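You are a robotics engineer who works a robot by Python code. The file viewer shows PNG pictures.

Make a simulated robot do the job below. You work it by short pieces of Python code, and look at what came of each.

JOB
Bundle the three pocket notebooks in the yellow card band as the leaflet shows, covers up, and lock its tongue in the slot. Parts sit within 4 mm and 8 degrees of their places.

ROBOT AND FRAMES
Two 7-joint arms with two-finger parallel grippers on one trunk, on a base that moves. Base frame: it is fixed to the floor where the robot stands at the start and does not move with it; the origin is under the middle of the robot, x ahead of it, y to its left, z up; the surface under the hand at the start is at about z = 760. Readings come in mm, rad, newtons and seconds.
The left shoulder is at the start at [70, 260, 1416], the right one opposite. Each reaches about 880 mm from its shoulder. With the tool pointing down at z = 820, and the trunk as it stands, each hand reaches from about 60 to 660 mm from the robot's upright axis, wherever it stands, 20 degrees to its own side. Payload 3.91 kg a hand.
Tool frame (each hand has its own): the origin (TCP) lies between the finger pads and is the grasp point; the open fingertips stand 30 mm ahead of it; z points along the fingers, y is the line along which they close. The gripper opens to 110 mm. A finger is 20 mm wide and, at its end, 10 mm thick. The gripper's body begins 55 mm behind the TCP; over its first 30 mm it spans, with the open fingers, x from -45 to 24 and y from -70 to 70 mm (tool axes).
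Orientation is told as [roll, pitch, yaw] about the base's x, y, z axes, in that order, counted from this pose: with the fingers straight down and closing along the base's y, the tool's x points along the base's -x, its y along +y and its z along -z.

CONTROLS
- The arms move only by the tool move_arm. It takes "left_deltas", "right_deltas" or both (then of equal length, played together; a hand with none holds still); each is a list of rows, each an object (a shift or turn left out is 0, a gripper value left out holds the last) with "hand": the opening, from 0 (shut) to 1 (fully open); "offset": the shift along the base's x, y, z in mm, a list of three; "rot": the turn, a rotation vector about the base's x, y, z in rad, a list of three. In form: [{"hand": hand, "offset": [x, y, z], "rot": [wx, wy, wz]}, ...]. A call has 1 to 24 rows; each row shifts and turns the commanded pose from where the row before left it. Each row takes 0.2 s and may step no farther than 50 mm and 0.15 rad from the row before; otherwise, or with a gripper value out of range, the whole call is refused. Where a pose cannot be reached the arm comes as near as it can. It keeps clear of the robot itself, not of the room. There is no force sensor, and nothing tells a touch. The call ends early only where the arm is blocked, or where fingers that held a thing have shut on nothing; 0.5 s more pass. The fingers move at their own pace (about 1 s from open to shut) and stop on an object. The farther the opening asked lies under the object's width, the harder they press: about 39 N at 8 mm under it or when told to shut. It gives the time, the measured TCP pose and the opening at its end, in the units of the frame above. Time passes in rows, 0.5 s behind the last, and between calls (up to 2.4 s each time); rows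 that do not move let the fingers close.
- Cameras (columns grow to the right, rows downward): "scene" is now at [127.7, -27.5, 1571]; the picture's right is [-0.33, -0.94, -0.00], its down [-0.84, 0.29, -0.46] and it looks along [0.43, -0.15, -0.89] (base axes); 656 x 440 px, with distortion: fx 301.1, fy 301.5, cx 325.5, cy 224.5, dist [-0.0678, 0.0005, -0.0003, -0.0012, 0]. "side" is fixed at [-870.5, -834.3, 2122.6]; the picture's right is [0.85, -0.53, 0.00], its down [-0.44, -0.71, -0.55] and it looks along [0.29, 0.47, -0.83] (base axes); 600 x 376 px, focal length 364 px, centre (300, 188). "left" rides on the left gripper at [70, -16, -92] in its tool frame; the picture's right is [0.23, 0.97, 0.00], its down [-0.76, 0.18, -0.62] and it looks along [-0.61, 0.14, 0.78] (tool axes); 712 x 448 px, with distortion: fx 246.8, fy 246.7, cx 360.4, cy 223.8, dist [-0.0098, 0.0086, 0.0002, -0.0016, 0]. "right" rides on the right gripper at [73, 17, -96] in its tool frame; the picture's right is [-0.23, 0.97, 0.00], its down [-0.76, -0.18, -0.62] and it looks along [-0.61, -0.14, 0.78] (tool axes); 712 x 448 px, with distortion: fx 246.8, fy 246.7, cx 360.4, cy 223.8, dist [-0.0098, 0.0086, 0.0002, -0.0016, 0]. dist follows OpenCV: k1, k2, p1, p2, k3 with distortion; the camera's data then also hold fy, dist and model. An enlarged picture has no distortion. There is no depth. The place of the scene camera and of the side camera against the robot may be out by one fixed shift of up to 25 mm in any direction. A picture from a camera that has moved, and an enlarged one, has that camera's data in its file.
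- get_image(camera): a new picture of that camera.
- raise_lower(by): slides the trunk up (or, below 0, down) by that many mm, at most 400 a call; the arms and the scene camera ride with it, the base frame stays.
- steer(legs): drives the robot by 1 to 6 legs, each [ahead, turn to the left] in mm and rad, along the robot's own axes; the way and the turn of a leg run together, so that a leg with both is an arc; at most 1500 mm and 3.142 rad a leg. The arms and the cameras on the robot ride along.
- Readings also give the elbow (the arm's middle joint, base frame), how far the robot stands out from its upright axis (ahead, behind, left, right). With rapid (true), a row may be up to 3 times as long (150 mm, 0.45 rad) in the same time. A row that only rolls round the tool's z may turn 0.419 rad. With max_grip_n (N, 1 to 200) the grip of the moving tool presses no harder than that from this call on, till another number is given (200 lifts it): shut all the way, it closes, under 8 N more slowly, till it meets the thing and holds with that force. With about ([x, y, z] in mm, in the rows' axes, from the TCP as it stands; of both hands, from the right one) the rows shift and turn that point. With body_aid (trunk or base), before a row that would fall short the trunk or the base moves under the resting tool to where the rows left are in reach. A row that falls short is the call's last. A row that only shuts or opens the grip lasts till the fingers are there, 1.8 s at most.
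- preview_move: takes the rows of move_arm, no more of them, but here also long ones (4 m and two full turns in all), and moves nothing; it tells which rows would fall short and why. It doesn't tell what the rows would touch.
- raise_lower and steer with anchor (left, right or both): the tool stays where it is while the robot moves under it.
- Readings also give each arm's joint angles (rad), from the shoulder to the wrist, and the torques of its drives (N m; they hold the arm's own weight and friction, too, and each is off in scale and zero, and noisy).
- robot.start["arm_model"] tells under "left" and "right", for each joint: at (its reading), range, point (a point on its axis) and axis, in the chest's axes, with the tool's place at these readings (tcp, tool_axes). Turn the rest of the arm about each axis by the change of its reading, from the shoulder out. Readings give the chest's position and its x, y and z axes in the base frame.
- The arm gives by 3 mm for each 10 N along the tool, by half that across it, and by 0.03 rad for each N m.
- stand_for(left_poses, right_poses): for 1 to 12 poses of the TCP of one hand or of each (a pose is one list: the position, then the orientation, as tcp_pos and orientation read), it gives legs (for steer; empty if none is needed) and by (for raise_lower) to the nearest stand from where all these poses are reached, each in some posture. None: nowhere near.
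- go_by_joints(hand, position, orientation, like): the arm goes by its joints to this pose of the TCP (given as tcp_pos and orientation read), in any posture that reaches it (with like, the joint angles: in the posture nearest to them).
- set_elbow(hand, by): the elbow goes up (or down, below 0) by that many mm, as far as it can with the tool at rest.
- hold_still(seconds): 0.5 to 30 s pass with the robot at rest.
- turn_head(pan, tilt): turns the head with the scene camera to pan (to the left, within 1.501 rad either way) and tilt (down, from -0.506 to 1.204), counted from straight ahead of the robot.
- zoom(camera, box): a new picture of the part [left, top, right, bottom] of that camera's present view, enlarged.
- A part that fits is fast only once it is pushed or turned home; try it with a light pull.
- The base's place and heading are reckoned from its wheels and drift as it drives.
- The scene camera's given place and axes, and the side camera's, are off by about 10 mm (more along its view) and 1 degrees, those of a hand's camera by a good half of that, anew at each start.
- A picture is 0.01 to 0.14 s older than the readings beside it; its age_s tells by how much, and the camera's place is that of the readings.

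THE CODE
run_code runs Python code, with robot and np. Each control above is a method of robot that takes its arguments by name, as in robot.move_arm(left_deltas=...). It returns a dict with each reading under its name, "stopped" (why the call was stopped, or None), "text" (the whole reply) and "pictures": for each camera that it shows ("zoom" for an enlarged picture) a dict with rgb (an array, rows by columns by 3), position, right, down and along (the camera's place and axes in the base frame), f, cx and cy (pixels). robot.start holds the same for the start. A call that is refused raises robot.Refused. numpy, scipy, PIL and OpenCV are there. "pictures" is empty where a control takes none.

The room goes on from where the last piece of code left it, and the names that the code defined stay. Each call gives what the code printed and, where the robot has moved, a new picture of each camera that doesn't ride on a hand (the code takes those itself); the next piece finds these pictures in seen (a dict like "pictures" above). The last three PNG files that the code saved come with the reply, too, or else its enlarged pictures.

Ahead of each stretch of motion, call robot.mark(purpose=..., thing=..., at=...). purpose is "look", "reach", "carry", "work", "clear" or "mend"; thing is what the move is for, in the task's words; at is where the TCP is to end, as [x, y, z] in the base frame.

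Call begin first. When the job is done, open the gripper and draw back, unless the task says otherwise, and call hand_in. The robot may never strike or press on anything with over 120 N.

Request:
begin()

```text
The code runs in /workdir/runs/start0.
time_s: 0.0
left_tcp_pos: [618.9, 132.8, 1045.4]
left_orientation: [0.001, 0.002, 0.001]
left_gripper_width: 109.9
left_joint angles: [0.681, -0.168, -0.106, 1.269, -0.159, -1.969, 0.335]
left_joint torques: [20.14, -5.45, 0.89, 7.66, 0.12, 0.15, 0.07]
left_elbow: [327.8, 192.1, 1143.8]
right_tcp_pos: [529.9, -357.6, 1029.9]
right_orientation: [0.0, -0.001, 0.0]
right_gripper_width: 109.9
right_joint angles: [1.25, 0.771, -1.438, 1.504, -1.459, -0.222, 2.278]
right_joint torques: [20.71, 3.47, 7.31, 1.85, 0.13, -0.05, -0.07]
right_elbow: [346.4, -501.8, 1329.9]
trunk travel left (down, up): [-926.0, 14.0]
robot x, y, heading: [-0.1, -0.6, -0.003]
stands out: [668.0, 284.0, 325.0, 576.0]
chest position: [0.4, 0.3, 1415.9]
chest axes: [[1.0, 0.0, -0.0002], [0.0, 1.0, 0.0002], [0.0002, -0.0002, 1.0]]
head pan, tilt: [-0.339, 1.093]
at 0 s; pictures: scene, side
```

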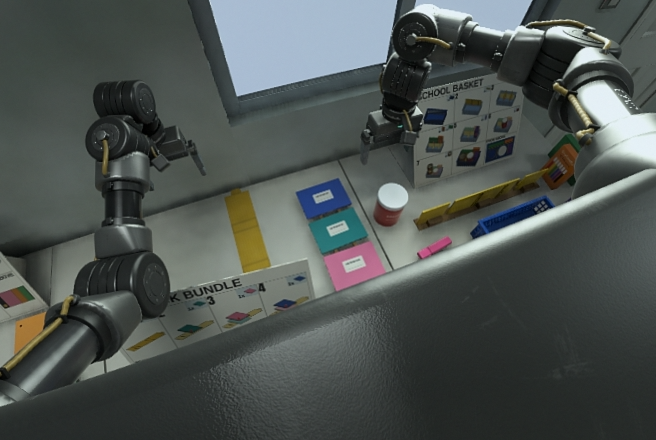

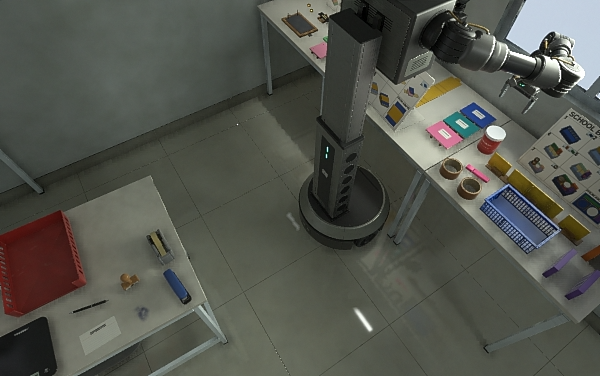

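```python
print(robot.start.keys())
print(robot.start['arm_model'])
robot.zoom(camera='scene', box=[110,250,330,380])
robot.zoom(camera='scene', box=[200,165,400,300])
robot.zoom(camera='side', box=[360,55,510,155])
```

```text
dict_keys(['stopped', 'text', 'time_s', 'left_tcp_pos', 'left_orientation', 'left_gripper_width', 'left_joint angles', 'left_joint torques', 'left_elbow', 'right_tcp_pos', 'right_orientation', 'right_gripper_width', 'right_joint angles', 'right_joint torques', 'right_elbow', 'trunk travel left (down, up)', 'robot x, y, heading', 'stands out', 'chest position', 'chest axes', 'head pan, tilt', 'pictures', 'arm_model'])
{'left': {'at': [0.68068, -0.1672, -0.10612, 1.26851, -0.15952, -1.96856, 0.33493], 'range': [[-1.15192, 2.96706], [-0.40143, 2.56563], [-2.56563, 2.56563], [0.03491, 2.51327], [-1.46608, 1.46608], [-2.00713, 2.00713], [-3.00197, 3.00197]], 'point': [[69.7, 188.0, 0.1], [69.7, 260.4, 0.0], [140.2, 241.5, -86.9], [328.2, 194.1, -270.0], [551.2, 155.5, -209.8], [618.7, 132.0, -179.7], [618.7, 132.0, -234.7]], 'axis': [[0.0, -1.0, 0.0002], [0.777, 0.0001, 0.6295], [-0.6207, 0.1666, 0.7661], [-0.1865, -0.9805, 0.0621], [-0.3659, 0.128, 0.9218], [-0.3289, -0.9444, 0.0005], [-0.0002, 0.0006, 1.0]], 'slides': [False, False, False, False, False, False, False], 'tcp': [618.7, 131.9, -369.7], 'tool_axes': [[-1.0, 0.0002, -0.0002], [0.0002, 1.0, -0.0006], [0.0002, -0.0006, -1.0]]}, 'right': {'at': [1.24931, 0.77109, -1.43867, 1.505, -1.45997, -0.22183, 2.27713], 'range': [[-1.15192, 2.96706], [-0.40143, 2.56563], [-2.56563, 2.56563], [0.03491, 2.51327], [-1.46608, 1.46608], [-2.00713, 2.00713], [-3.00197, 3.00197]], 'point': [[69.7, -187.6, 0.1], [69.7, -259.9, 0.1], [147.0, -339.0, -25.6], [348.8, -501.6, -88.4], [540.3, -370.6, -120.3], [529.2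, -357.7, -195.9], [529.2, -357.7, -250.9]], 'axis': [[0.0, -1.0, 0.0002], [-0.3158, -0.0001, -0.9488], [0.6805, -0.6969, -0.2263], [0.2258, -0.0944, 0.9696], [0.6331, -0.7422, -0.2197], [0.7608, 0.649, 0.0001], [0.0002, -0.0001, -1.0]], 'slides': [False, False, False, False, False, False, False], 'tcp': [529.3, -357.7, -385.9], 'tool_axes': [[-1.0, 0.0, -0.0002], [0.0, 1.0, -0.0001], [0.0002, -0.0001, -1.0]]}}
at 0 s; pictures: 002_zoom.png, 003_zoom.png, 004_zoom.png
```

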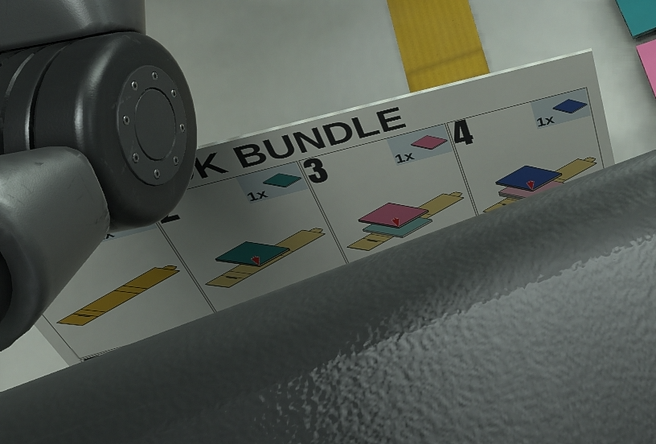

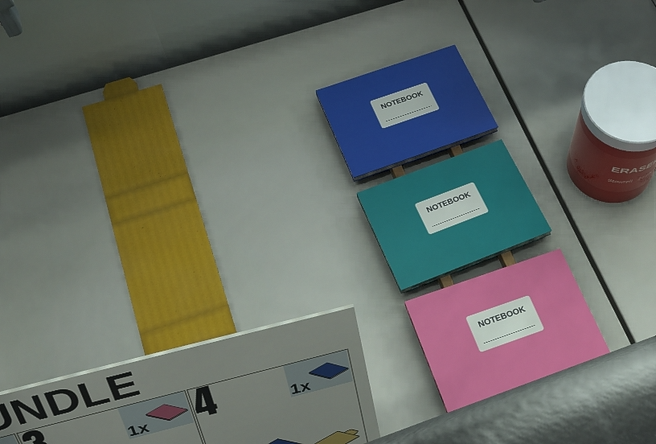

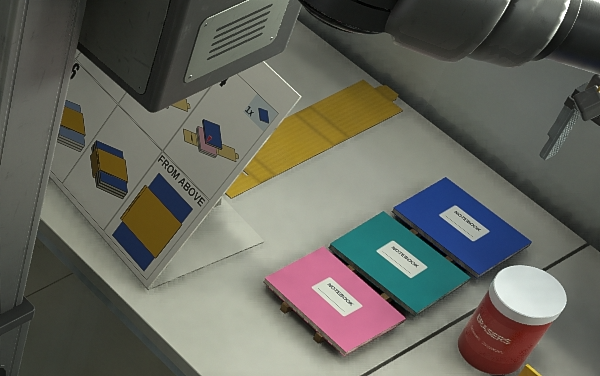

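```python
from PIL import Image
import cv2
def save(p,name):
    Image.fromarray(p['rgb']).save(name)
L=robot.get_image(camera='left')['pictures']['left']
R=robot.get_image(camera='right')['pictures']['right']
save(L,'L.png'); save(R,'R.png')
print({k:v for k,v in L.items() if k!='rgb'})
print({k:v for k,v in R.items() if k!='rgb'})
z=robot.zoom(camera='side', box=[362,65,462,135])['pictures']['zoom']
print({k:v for k,v in z.items() if k!='rgb'})
save(z,'z.png')
```

```text
{'position': array([ 549.2,  114.4, 1138.4]), 'right': array([-2.287e-01,  9.735e-01,  2.000e-04]), 'down': array([0.7619, 0.1789, 0.6226]), 'along': array([ 0.606 ,  0.1427, -0.7825]), 'f': 246.8, 'cx': 360.4, 'cy': 223.8, 'fy': 246.7, 'dist': array([-0.0098,  0.0086,  0.0002, -0.0016,  0.    ]), 'model': 'radial', 'age_s': 0.073}
{'position': array([ 457.8, -340.3, 1126.4]), 'right': array([2.271e-01, 9.738e-01, 7.000e-04]), 'down': array([ 0.7612, -0.178 ,  0.6236]), 'along': array([ 0.6074, -0.1411, -0.7818]), 'f': 246.8, 'cx': 360.4, 'cy': 223.8, 'fy': 246.7, 'dist': array([-0.0098,  0.0086,  0.0002, -0.0016,  0.    ]), 'model': 'radial', 'age_s': 0.08}
{'position': array([-870.5, -834.3, 2122.6]), 'right': array([ 0.8491, -0.5283,  0.    ]), 'down': array([-0.4411, -0.709 , -0.5502]), 'along': array([ 0.2907,  0.4672, -0.835 ]), 'f': 1957.3, 'cx': -301.6, 'cy': 660.7, 'age_s': 0.082}
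at 0 s; pictures: L.png, R.png, z.png
```

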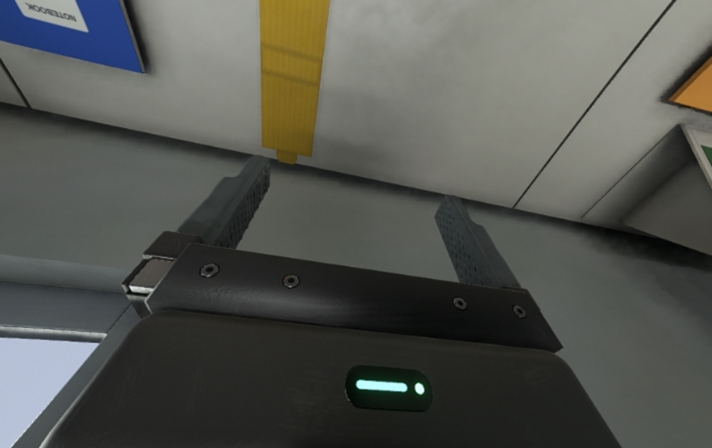

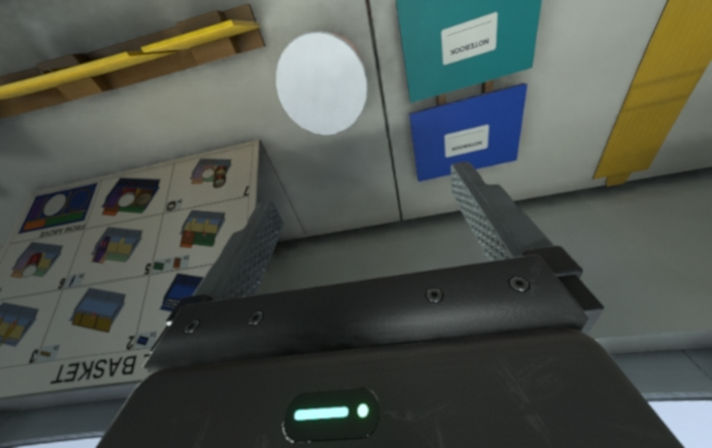

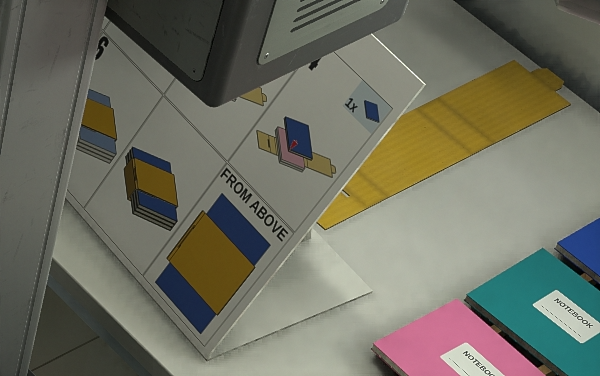

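```python
robot.zoom(camera='scene', box=[160,285,270,350])
robot.zoom(camera='scene', box=[220,268,330,340])
robot.zoom(camera='side', box=[368,70,428,135])
```

```text
at 0 s; pictures: 008_zoom.png, 009_zoom.png, 010_zoom.png
```

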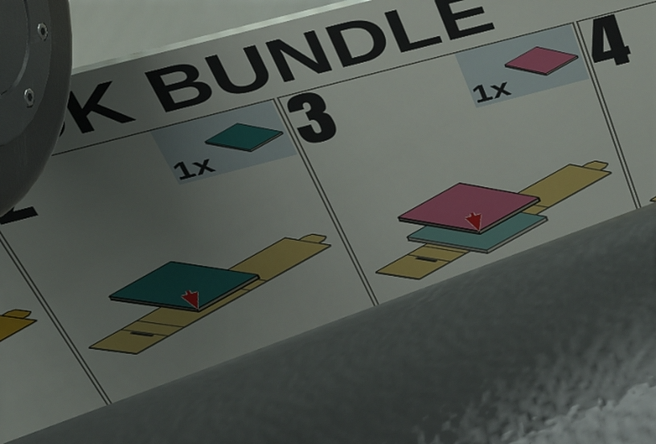

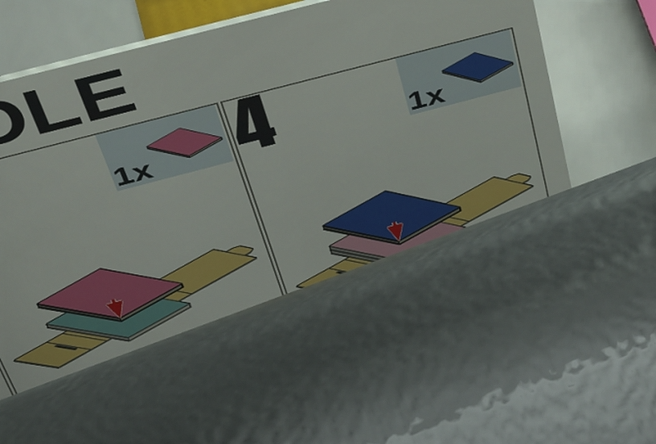

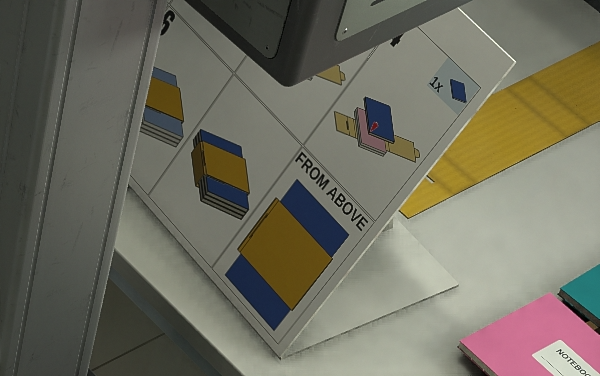

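```python
def Kof(p):
    return np.array([[p['f'],0,p['cx']],[0,p.get('fy',p['f']),p['cy']],[0,0,1.]])
def ray(p,u,v):
    d=np.array(p.get('dist',np.zeros(5)),float)
    xy=cv2.undistortPoints(np.array([[[u,v]]],float),Kof(p),d)[0,0]
    r=np.array(p['right'])*xy[0]+np.array(p['down'])*xy[1]+np.array(p['along'])
    return np.array(p['position'],float),r/np.linalg.norm(r)
def onz(p,u,v,z):
    o,r=ray(p,u,v); return o+r*(z-o[2])/r[2]
def proj(p,P):
    P=np.atleast_2d(np.array(P,float))-np.array(p['position'])
    C=np.stack([P@p['right'],P@p['down'],P@p['along']],1)
    d=np.array(p.get('dist',np.zeros(5)),float)
    uv,_=cv2.projectPoints(C,np.zeros(3),np.zeros(3),Kof(p),d)
    return uv[:,0]
def tri(obs):
    A=np.zeros((3,3));b=np.zeros(3);rs=[]
    for p,u,v in obs:
        o,r=ray(p,u,v);M=np.eye(3)-np.outer(r,r);A+=M;b+=M@o;rs.append((o,M))
    X=np.linalg.solve(A,b)
    return X,[float(np.linalg.norm(M@(X-o))) for o,M in rs]
np.set_printoptions(precision=1,suppress=True)
S=robot.start['pictures']['scene']; SD=robot.start['pictures']['side']
print({k:v for k,v in S.items() if k!='rgb'})
zs=robot.zoom(camera='scene', box=[200,165,400,300])['pictures']['zoom']
for n,(u,v) in dict(bandFL=(83,105),bandFR=(162,85),tongL=(105,84),tongR=(133,77),c1L=(105,197),c1R=(189,173),c2L=(112,223),c2R=(197,198),c3L=(140,335),c3R=(230,309)).items():
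    print(n,onz(zs,u,v,760))
for n,(u,v) in dict(b1=(316,90),b2=(456,45),b3=(497,128),b4=(354,177),t1=(357,193),t2=(502,140),t3=(551,232),t4=(401,289),p1=(404,302),p2=(560,249)).items():
    print(n,onz(zs,u,v,778))
zd=robot.zoom(camera='side', box=[360,55,510,155])['pictures']['zoom']
print(tri([(zs,354,306),(zd,301,97)]))
print(tri([(zs,316,90),(zd,445,177)]))
print(tri([(zs,456,45),(zd,531,242)]))
print(tri([(zs,83,105),(zd,361,81)]))
print(tri([(zs,162,85),(zd,402,111)]))
for n,(u,v) in dict(leafBR=(148,288),foot=(263,243),bandNR=(232,198)).items(): print(n,onz(zd,u,v,760))
```

```text
{'position': array([ 127.7,  -27.5, 1571. ]), 'right': array([-0.3, -0.9, -0. ]), 'down': array([-0.8,  0.3, -0.5]), 'along': array([ 0.4, -0.2, -0.9]), 'f': 301.1, 'cx': 325.5, 'cy': 224.5, 'fy': 301.5, 'dist': array([-0.1,  0. , -0. , -0. ,  0. ]), 'model': 'radial', 'age_s': 0.086}
bandFL [725.7 105.7 760. ]
bandFR [723.   27.1 760. ]
tongL [743.1  80.4 760. ]
tongR [742.1  52.4 760. ]
c1L [617.5 105.1 760. ]
c1R [616.5  25.  760. ]
c2L [588.6 104.3 760. ]
c2R [587.9  24.1 760. ]
c3L [473.1 102.8 760. ]
c3R [470.5  22.7 760. ]
b1 [ 654.5 -113.8  778. ]
b2 [ 659.5 -260.7  778. ]
b3 [ 556.1 -263.6  778. ]
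b4 [ 550.8 -119.2  778. ]
t1 [ 534.  -116.7  778. ]
t2 [ 542.3 -263.1  778. ]
t3 [ 438.5 -269.   778. ]
t4 [ 431.3 -123.9  778. ]
p1 [ 419.  -122.4  778. ]
p2 [ 420.4 -270.   778. ]
(array([ 328.2,  -59.4, 1031.6]), [6.120715807369241, 6.120715807369072])
(array([ 644.4, -111.1,  788.9]), [2.7873935446582094, 2.78739354465829])
(array([ 652. , -257.2,  785.9]), [2.0093129669842376, 2.00931296698428])
(array([712.1, 106.3, 771.6]), [5.006867832218812, 5.006867832218732])
(array([711.5,  27.5, 772.4]), [2.3664943008819117, 2.366494300881876])
leafBR [182.3 -35.  760. ]
foot [368.  -54.5 760. ]
bandNR [390.4  32.5 760. ]
at 0 s; pictures: 011_zoom.png, 012_zoom.png
```

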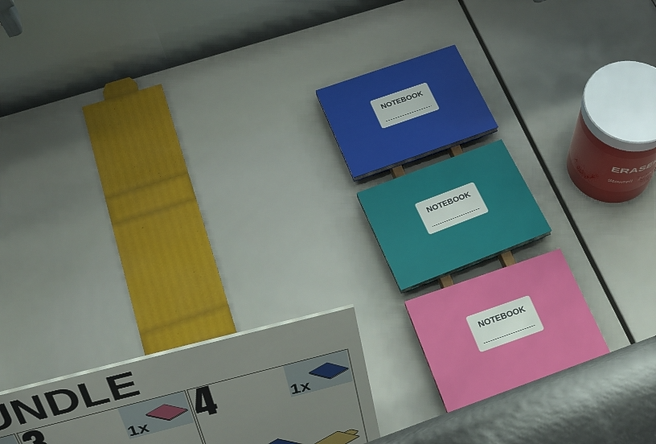

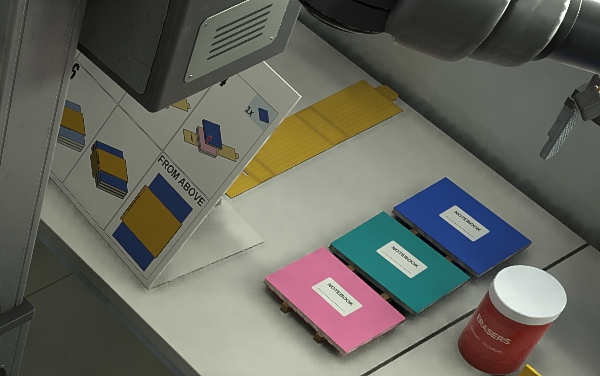

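```python
acc=[]
for i in range(6):
    z=robot.zoom(camera='side', box=[368,78,418,130])['pictures']['zoom']; acc.append(z['rgb'].astype(float))
im=np.mean(acc,0).astype(np.uint8)
print(im.shape)
TR=np.array([328.2,-59.4,1031.6]); 
o,r=ray(zd,301,97); TR=o+r*((-45-o[1])/r[1]); print(TR)
BR=onz(zd,148,288,760)
up=(TR-BR); Lh=np.linalg.norm(up); up/=Lh; print(Lh,up)
BL=onz(zd,52,180,760); lf=(BL-BR); lf/=np.linalg.norm(lf); print(BL,lf*100)
s=4
W,H=340,170
g=np.array([[BR+lf*(W-u/s)+up*(H-v/s) for u in range(W*s)] for v in range(H*s)]).reshape(-1,3)
uv=proj(z,g).reshape(H*s,W*s,2).astype(np.float32)
out=cv2.remap(im,uv[...,0],uv[...,1],cv2.INTER_CUBIC)
out=np.clip(out.astype(float)*2.2,0,255).astype(np.uint8)
Image.fromarray(out).save('leaf.png')
```

```text
(376, 600, 3)
[ 340.  -45. 1015.]
299.98652003007976 [ 0.5 -0.   0.9]
[199.3 193.3 760. ] [ 7.4 99.7  0. ]
at 0 s; pictures: leaf.png
```

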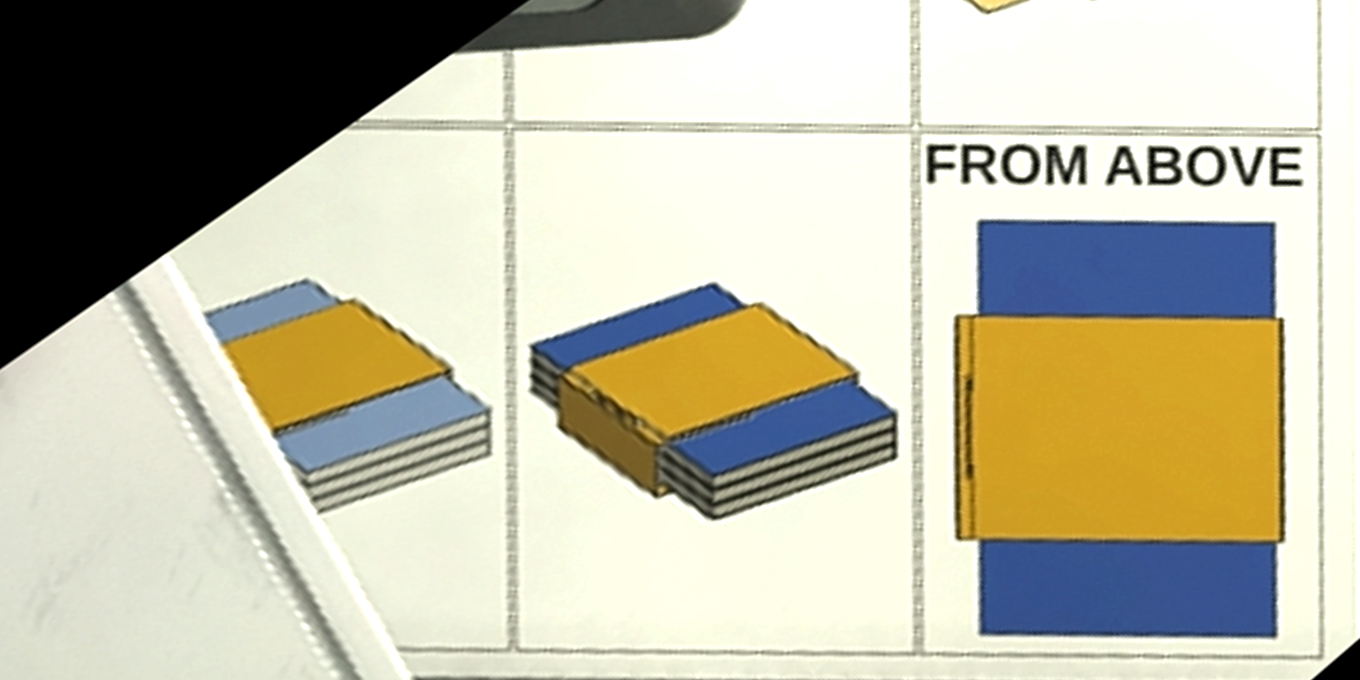

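```python
def zoomavg(cam,box,n=4,gain=1.0,name=None):
    acc=[]
    for i in range(n):
        z=robot.zoom(camera=cam, box=box)['pictures']['zoom']; acc.append(z['rgb'].astype(float))
    z=dict(z); z['rgb']=np.clip(np.mean(acc,0)*gain,0,255).astype(np.uint8)
    if name: save(z,name)
    return z
def big(p,name,s=2):
    Image.fromarray(cv2.resize(p['rgb'],None,fx=s,fy=s,interpolation=cv2.INTER_CUBIC)).save(name)
a1=zoomavg('side',[408,72,468,110],gain=1.5); big(a1,'a1.png')
a2=zoomavg('left',[160,0,440,176],gain=1.5); big(a2,'a2.png')
a3=zoomavg('right',[400,0,712,200],gain=1.5); big(a3,'a3.png')
```

```text
at 0 s; pictures: a1.png, a2.png, a3.png
```

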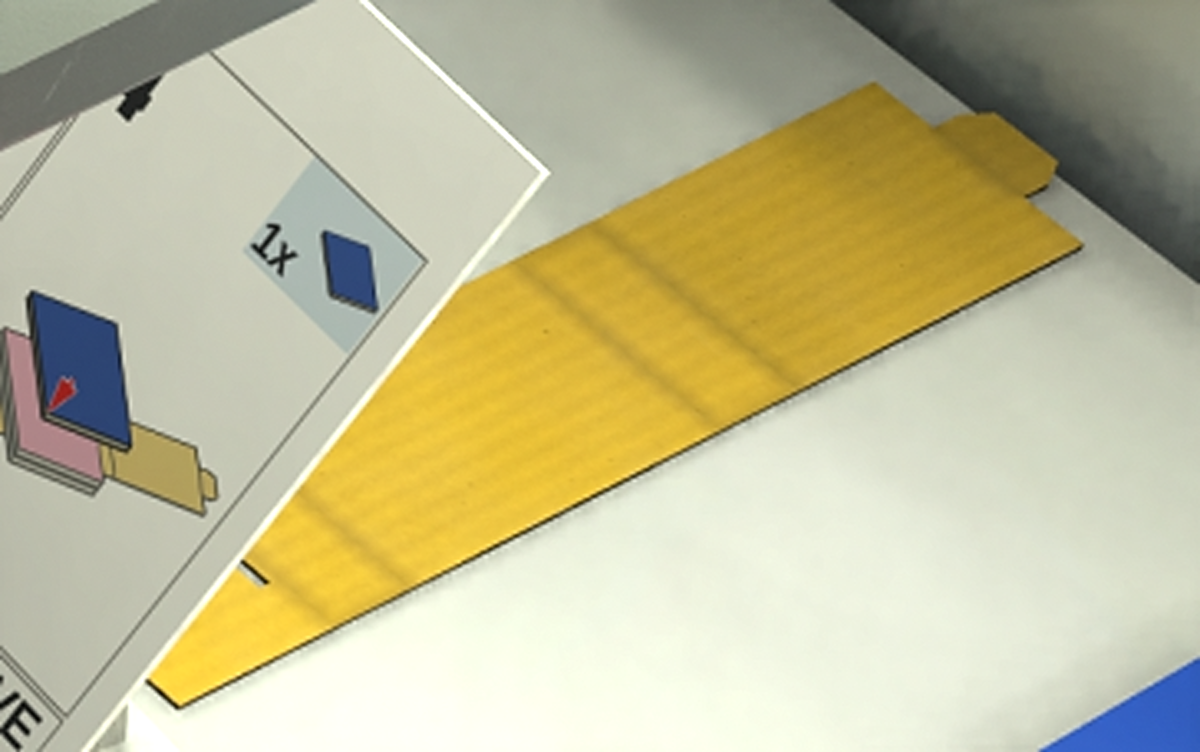

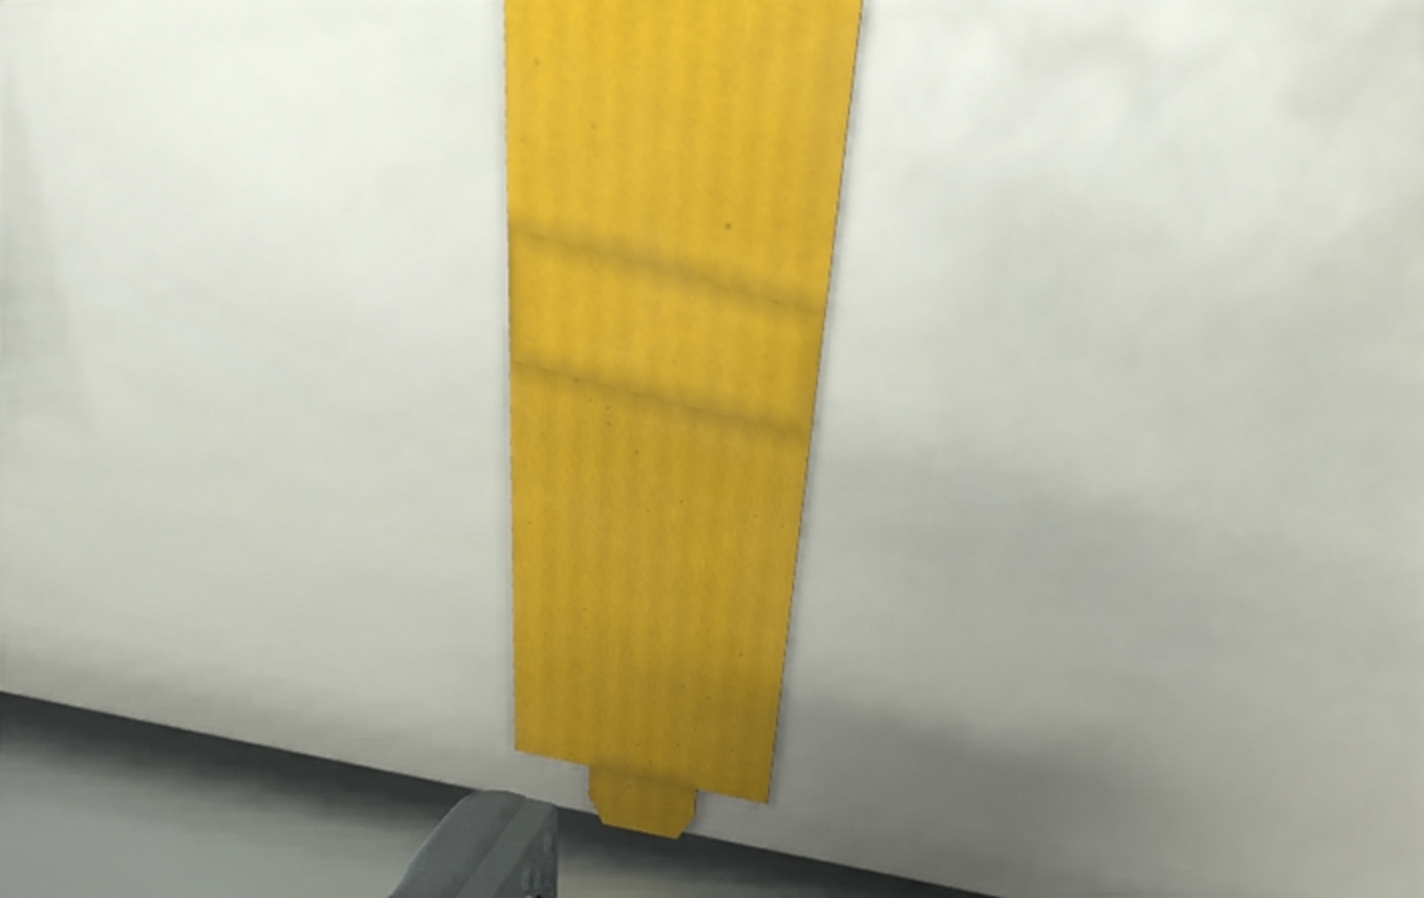

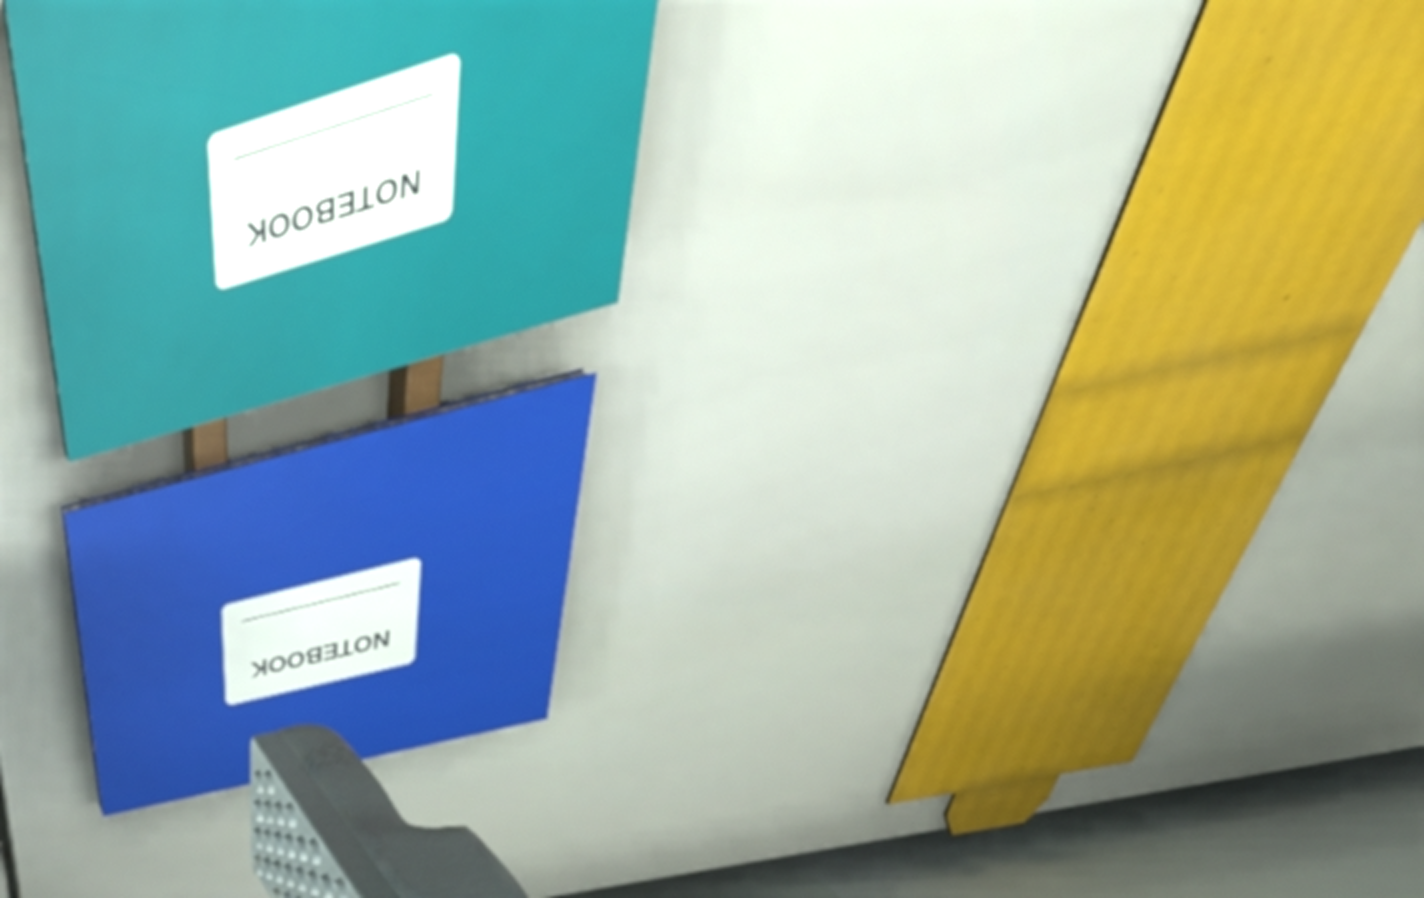

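```python
pts={'farR':((515,750),(891,803),(1083,243)),'farL':((769,803),(1133,761),(877,82)),
'tongrootR':((590,765),(955,794),(1025,197)),'tongrootL':((696,788),(1059,772),(932,126)),
'tongtipR':((603,823),(953,835),(1058,162)),'tongtipL':((679,838),(1027,822),(995,113)),
'c1R':((511,362),(1012,500),(803,389)),'c1L':((809,436),(1303,436),(593,223)),
'c2R':((509,230),(1052,397),(720,427)),'c2L':((822,313),(1364,322),(515,261))}
for n,(l,r,s_) in pts.items():
    X,e=tri([(a2,l[0]/2-.25,l[1]/2-.25),(a3,r[0]/2-.25,r[1]/2-.25)])
    print(n,X,np.array(e),onz(a1,s_[0]/2-.25,s_[1]/2-.25,762))
for n,s_ in dict(c3R=(410,585),c4R=(333,625),nearR=(182,706),slotR=(268,583)).items():
    print(n,onz(a1,s_[0]/2-.25,s_[1]/2-.25,762))
print(tri([(L,142,72),(a3,547/2,717/2)]))
b1=zoomavg('side',[422,98,500,152],gain=1.5); big(b1,'b1.png')
b2=zoomavg('left',[0,0,200,126],gain=1.8); big(b2,'b2.png')
b3=zoomavg('scene',[285,170,405,290],gain=1.5); big(b3,'b3.png')
```

```text
farR [733.7  -5.4 757.6] [4.9 4.9] [723.4  35.5 762. ]
farL [733.7  73.7 757.9] [5.7 5.7] [723.4 114.7 762. ]
tongrootR [734.6  17.  756.8] [5.8 5.8] [723.6  57.7 762. ]
tongrootL [733.8  50.5 757.1] [5.2 5.2] [723.1  92.9 762. ]
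tongtipR [753.   21.8 757.7] [5.7 5.7] [742.2  63.3 762. ]
tongtipL [752.6  46.3 758.2] [5.9 5.9] [742.2  87.5 762. ]
c1R [626.4  -4.4 757.6] [4.1 4.1] [615.   33.6 762. ]
c1L [625.7  73.3 758.2] [4.2 4.2] [613.5 113.5 762. ]
c2R [597.5  -4.4 757.4] [3.7 3.7] [585.   34.5 762. ]
c2L [596.3  73.3 758.4] [3.2 3.2] [584.1 113.5 762. ]
c3R [470.9  33.5 762. ]
c4R [443.   33.1 762. ]
nearR [388.3  31.5 762. ]
slotR [439.1  54.2 762. ]
(array([ 659.3, -144.7,  775.3]), [4.234680919231922, 4.234680919232002])
at 0 s; pictures: b1.png, b2.png, b3.png
```

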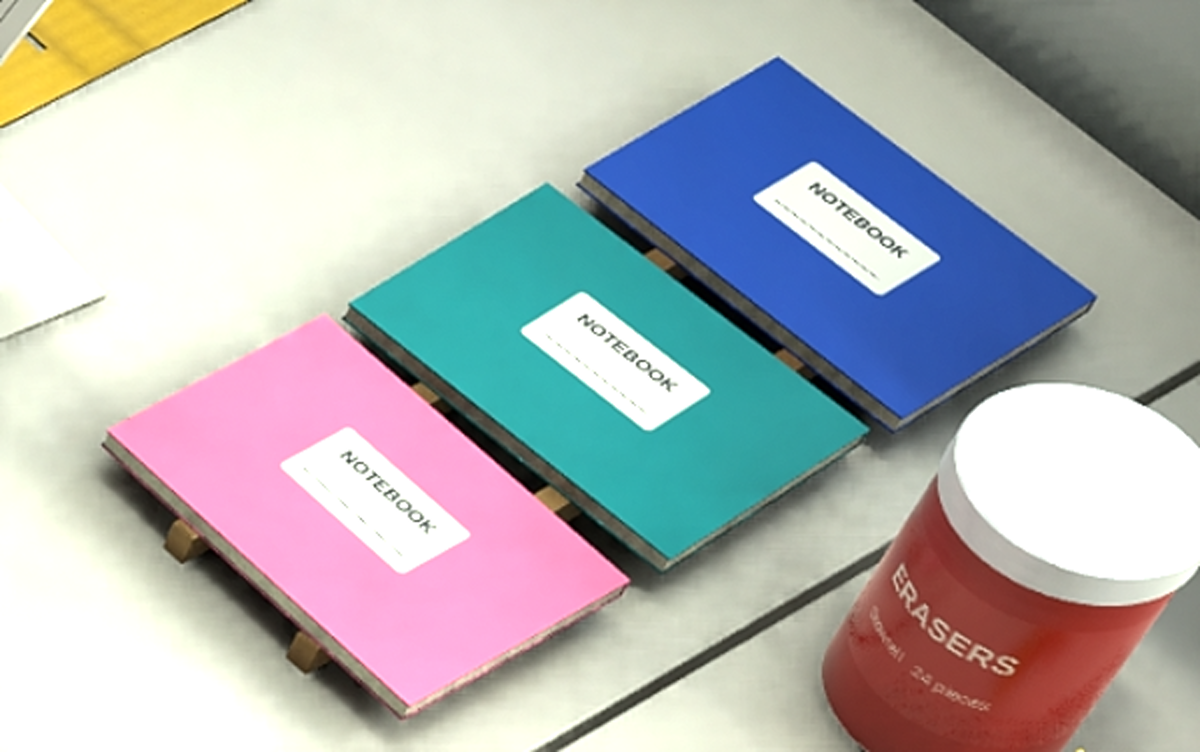

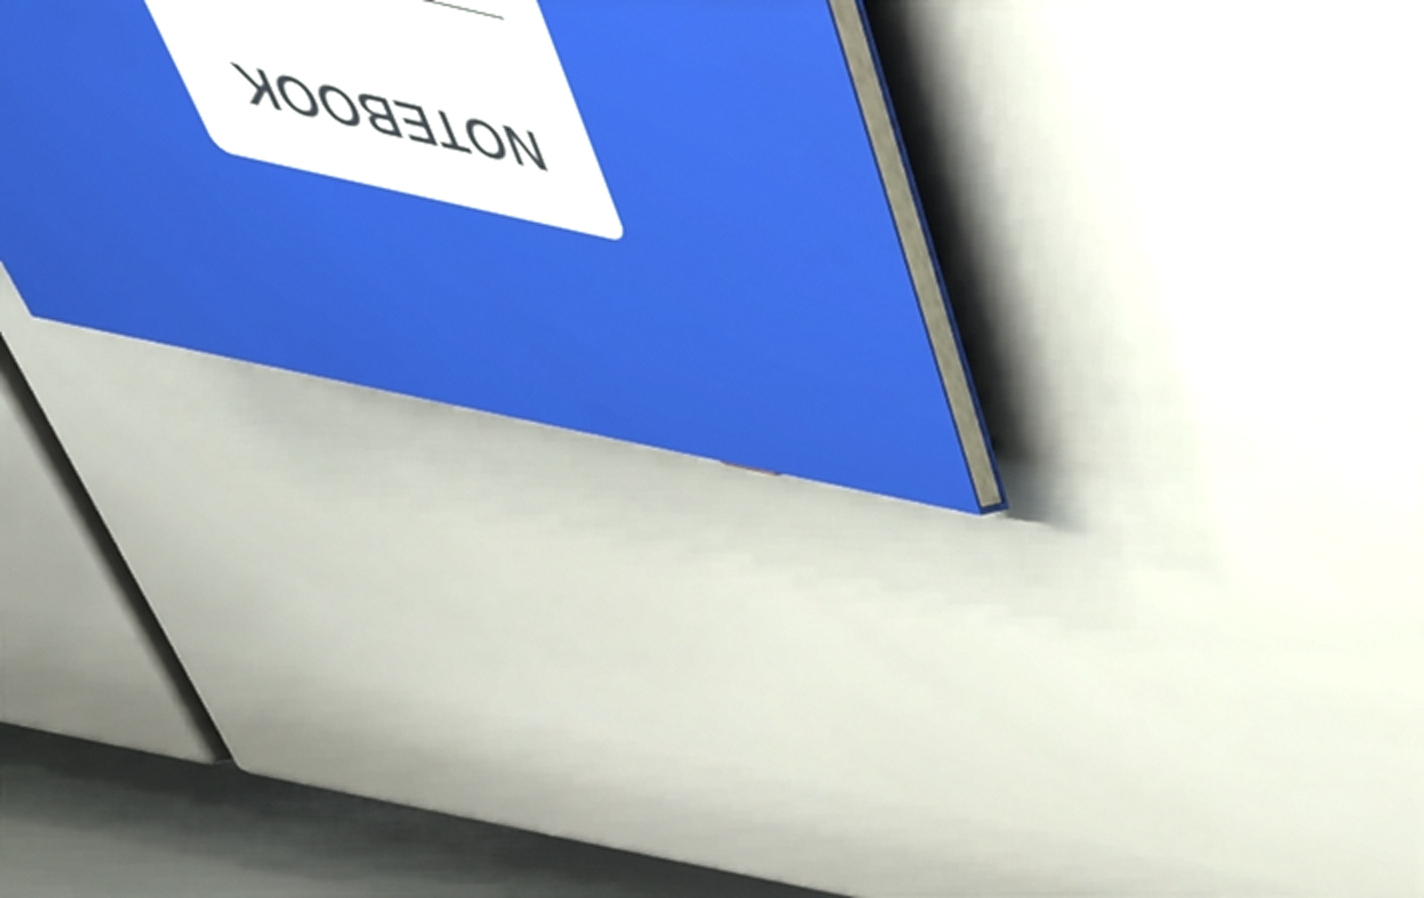

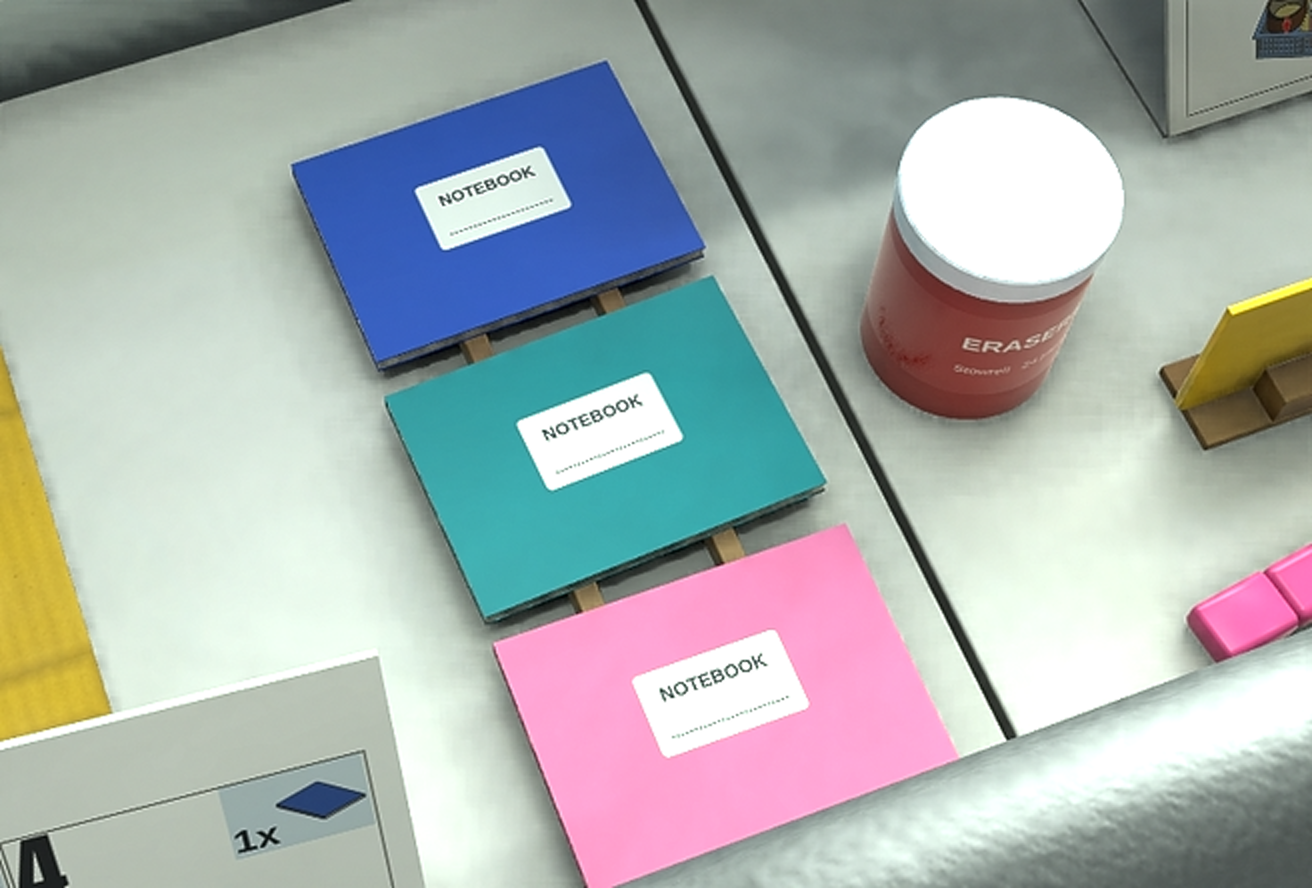

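```python
import time
from scipy.spatial.transform import Rotation as Rot
R0=np.diag([-1.,1,-1])
def Rof(rpy): return Rot.from_euler('xyz',rpy).as_matrix()@R0
def rpyof(Rm): return Rot.from_matrix(Rm@R0.T).as_euler('xyz')
last=robot.start
def hires(cam,k=3,rows=None,box=None):
    W,H=(712,448) if cam in('left','right') else ((656,440) if cam=='scene' else (600,376))
    f0={'left':246.8,'right':246.8,'scene':301.1,'side':364}[cam]
    c0={'left':(360.4,223.8),'right':(360.4,223.8),'scene':(325.5,224.5),'side':(300,188)}[cam]
    if box is None: box=[0,0,W,300 if cam in('left','right') else H]
    f=f0*k; cx=(c0[0]-box[0])*k; cy=(c0[1]-box[1])*k
    w=int((box[2]-box[0])*k); h=int((box[3]-box[1])*k)
    acc=np.zeros((h,w,3),np.float32); wt=np.zeros((h,w),np.float32)
    tw,th=W/k,H/k
    nx=max(1,int(np.ceil((box[2]-box[0]-tw)/(tw*.95)-1e-6))+1); ny=max(1,int(np.ceil((box[3]-box[1]-th)/(th*.95)-1e-6))+1)
    for x in np.linspace(box[0],max(box[0],box[2]-tw),nx):
        for y in np.linspace(box[1],max(box[1],box[3]-th),ny):
            z=robot.zoom(camera=cam,box=[int(x),int(y),min(W,int(x+tw+.5)),min(H,int(y+th+.5))])['pictures']['zoom']
            s=f/z['f']; M=np.array([[s,0,cx-s*z['cx']],[0,s,cy-s*z['cy']]])
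            a=z['rgb'].astype(np.float32)
            m=np.minimum.outer(np.minimum(np.arange(a.shape[0]),np.arange(a.shape[0])[::-1])+1,np.minimum(np.arange(a.shape[1]),np.arange(a.shape[1])[::-1])+1).astype(np.float32)
            mw=cv2.warpAffine(m,M,(w,h))
            acc+=cv2.warpAffine(a,M,(w,h),flags=cv2.INTER_CUBIC,borderMode=cv2.BORDER_REPLICATE)*mw[...,None]; wt+=mw
    p=dict(rgb=np.clip(acc/np.maximum(wt,1e-6)[...,None],0,255).astype(np.uint8),f=f,cx=cx,cy=cy,position=z['position'],right=z['right'],down=z['down'],along=z['along'],cam=cam)
    if cam in('left','right'):
        p['tcp']=np.array(last[cam+'_tcp_pos'],float); p['rpy']=np.array(last[cam+'_orientation'],float); p['w']=last[cam+'_gripper_width']
    return p
t=time.time()
V={}
V['R0']=hires('right'); V['L0']=hires('left')
print(time.time()-t)
save(V['R0'],'r0.png'); save(V['L0'],'l0.png')
print(repr(last['right_orientation']),repr(last['right_tcp_pos']))
pv=robot.preview_move(right_deltas=[{'offset':[-35,135,-130],'rot':[0,0,1.57]}])
print(pv)
```

```text
26.01768207550049
[0.0, -0.001, 0.0] [529.9, -357.6, 1029.9]
{'stopped': None, 'text': 'every row is in reach', 'every row is in reach': '', 'pictures': {}}
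at 0 s; pictures: scene, side
```

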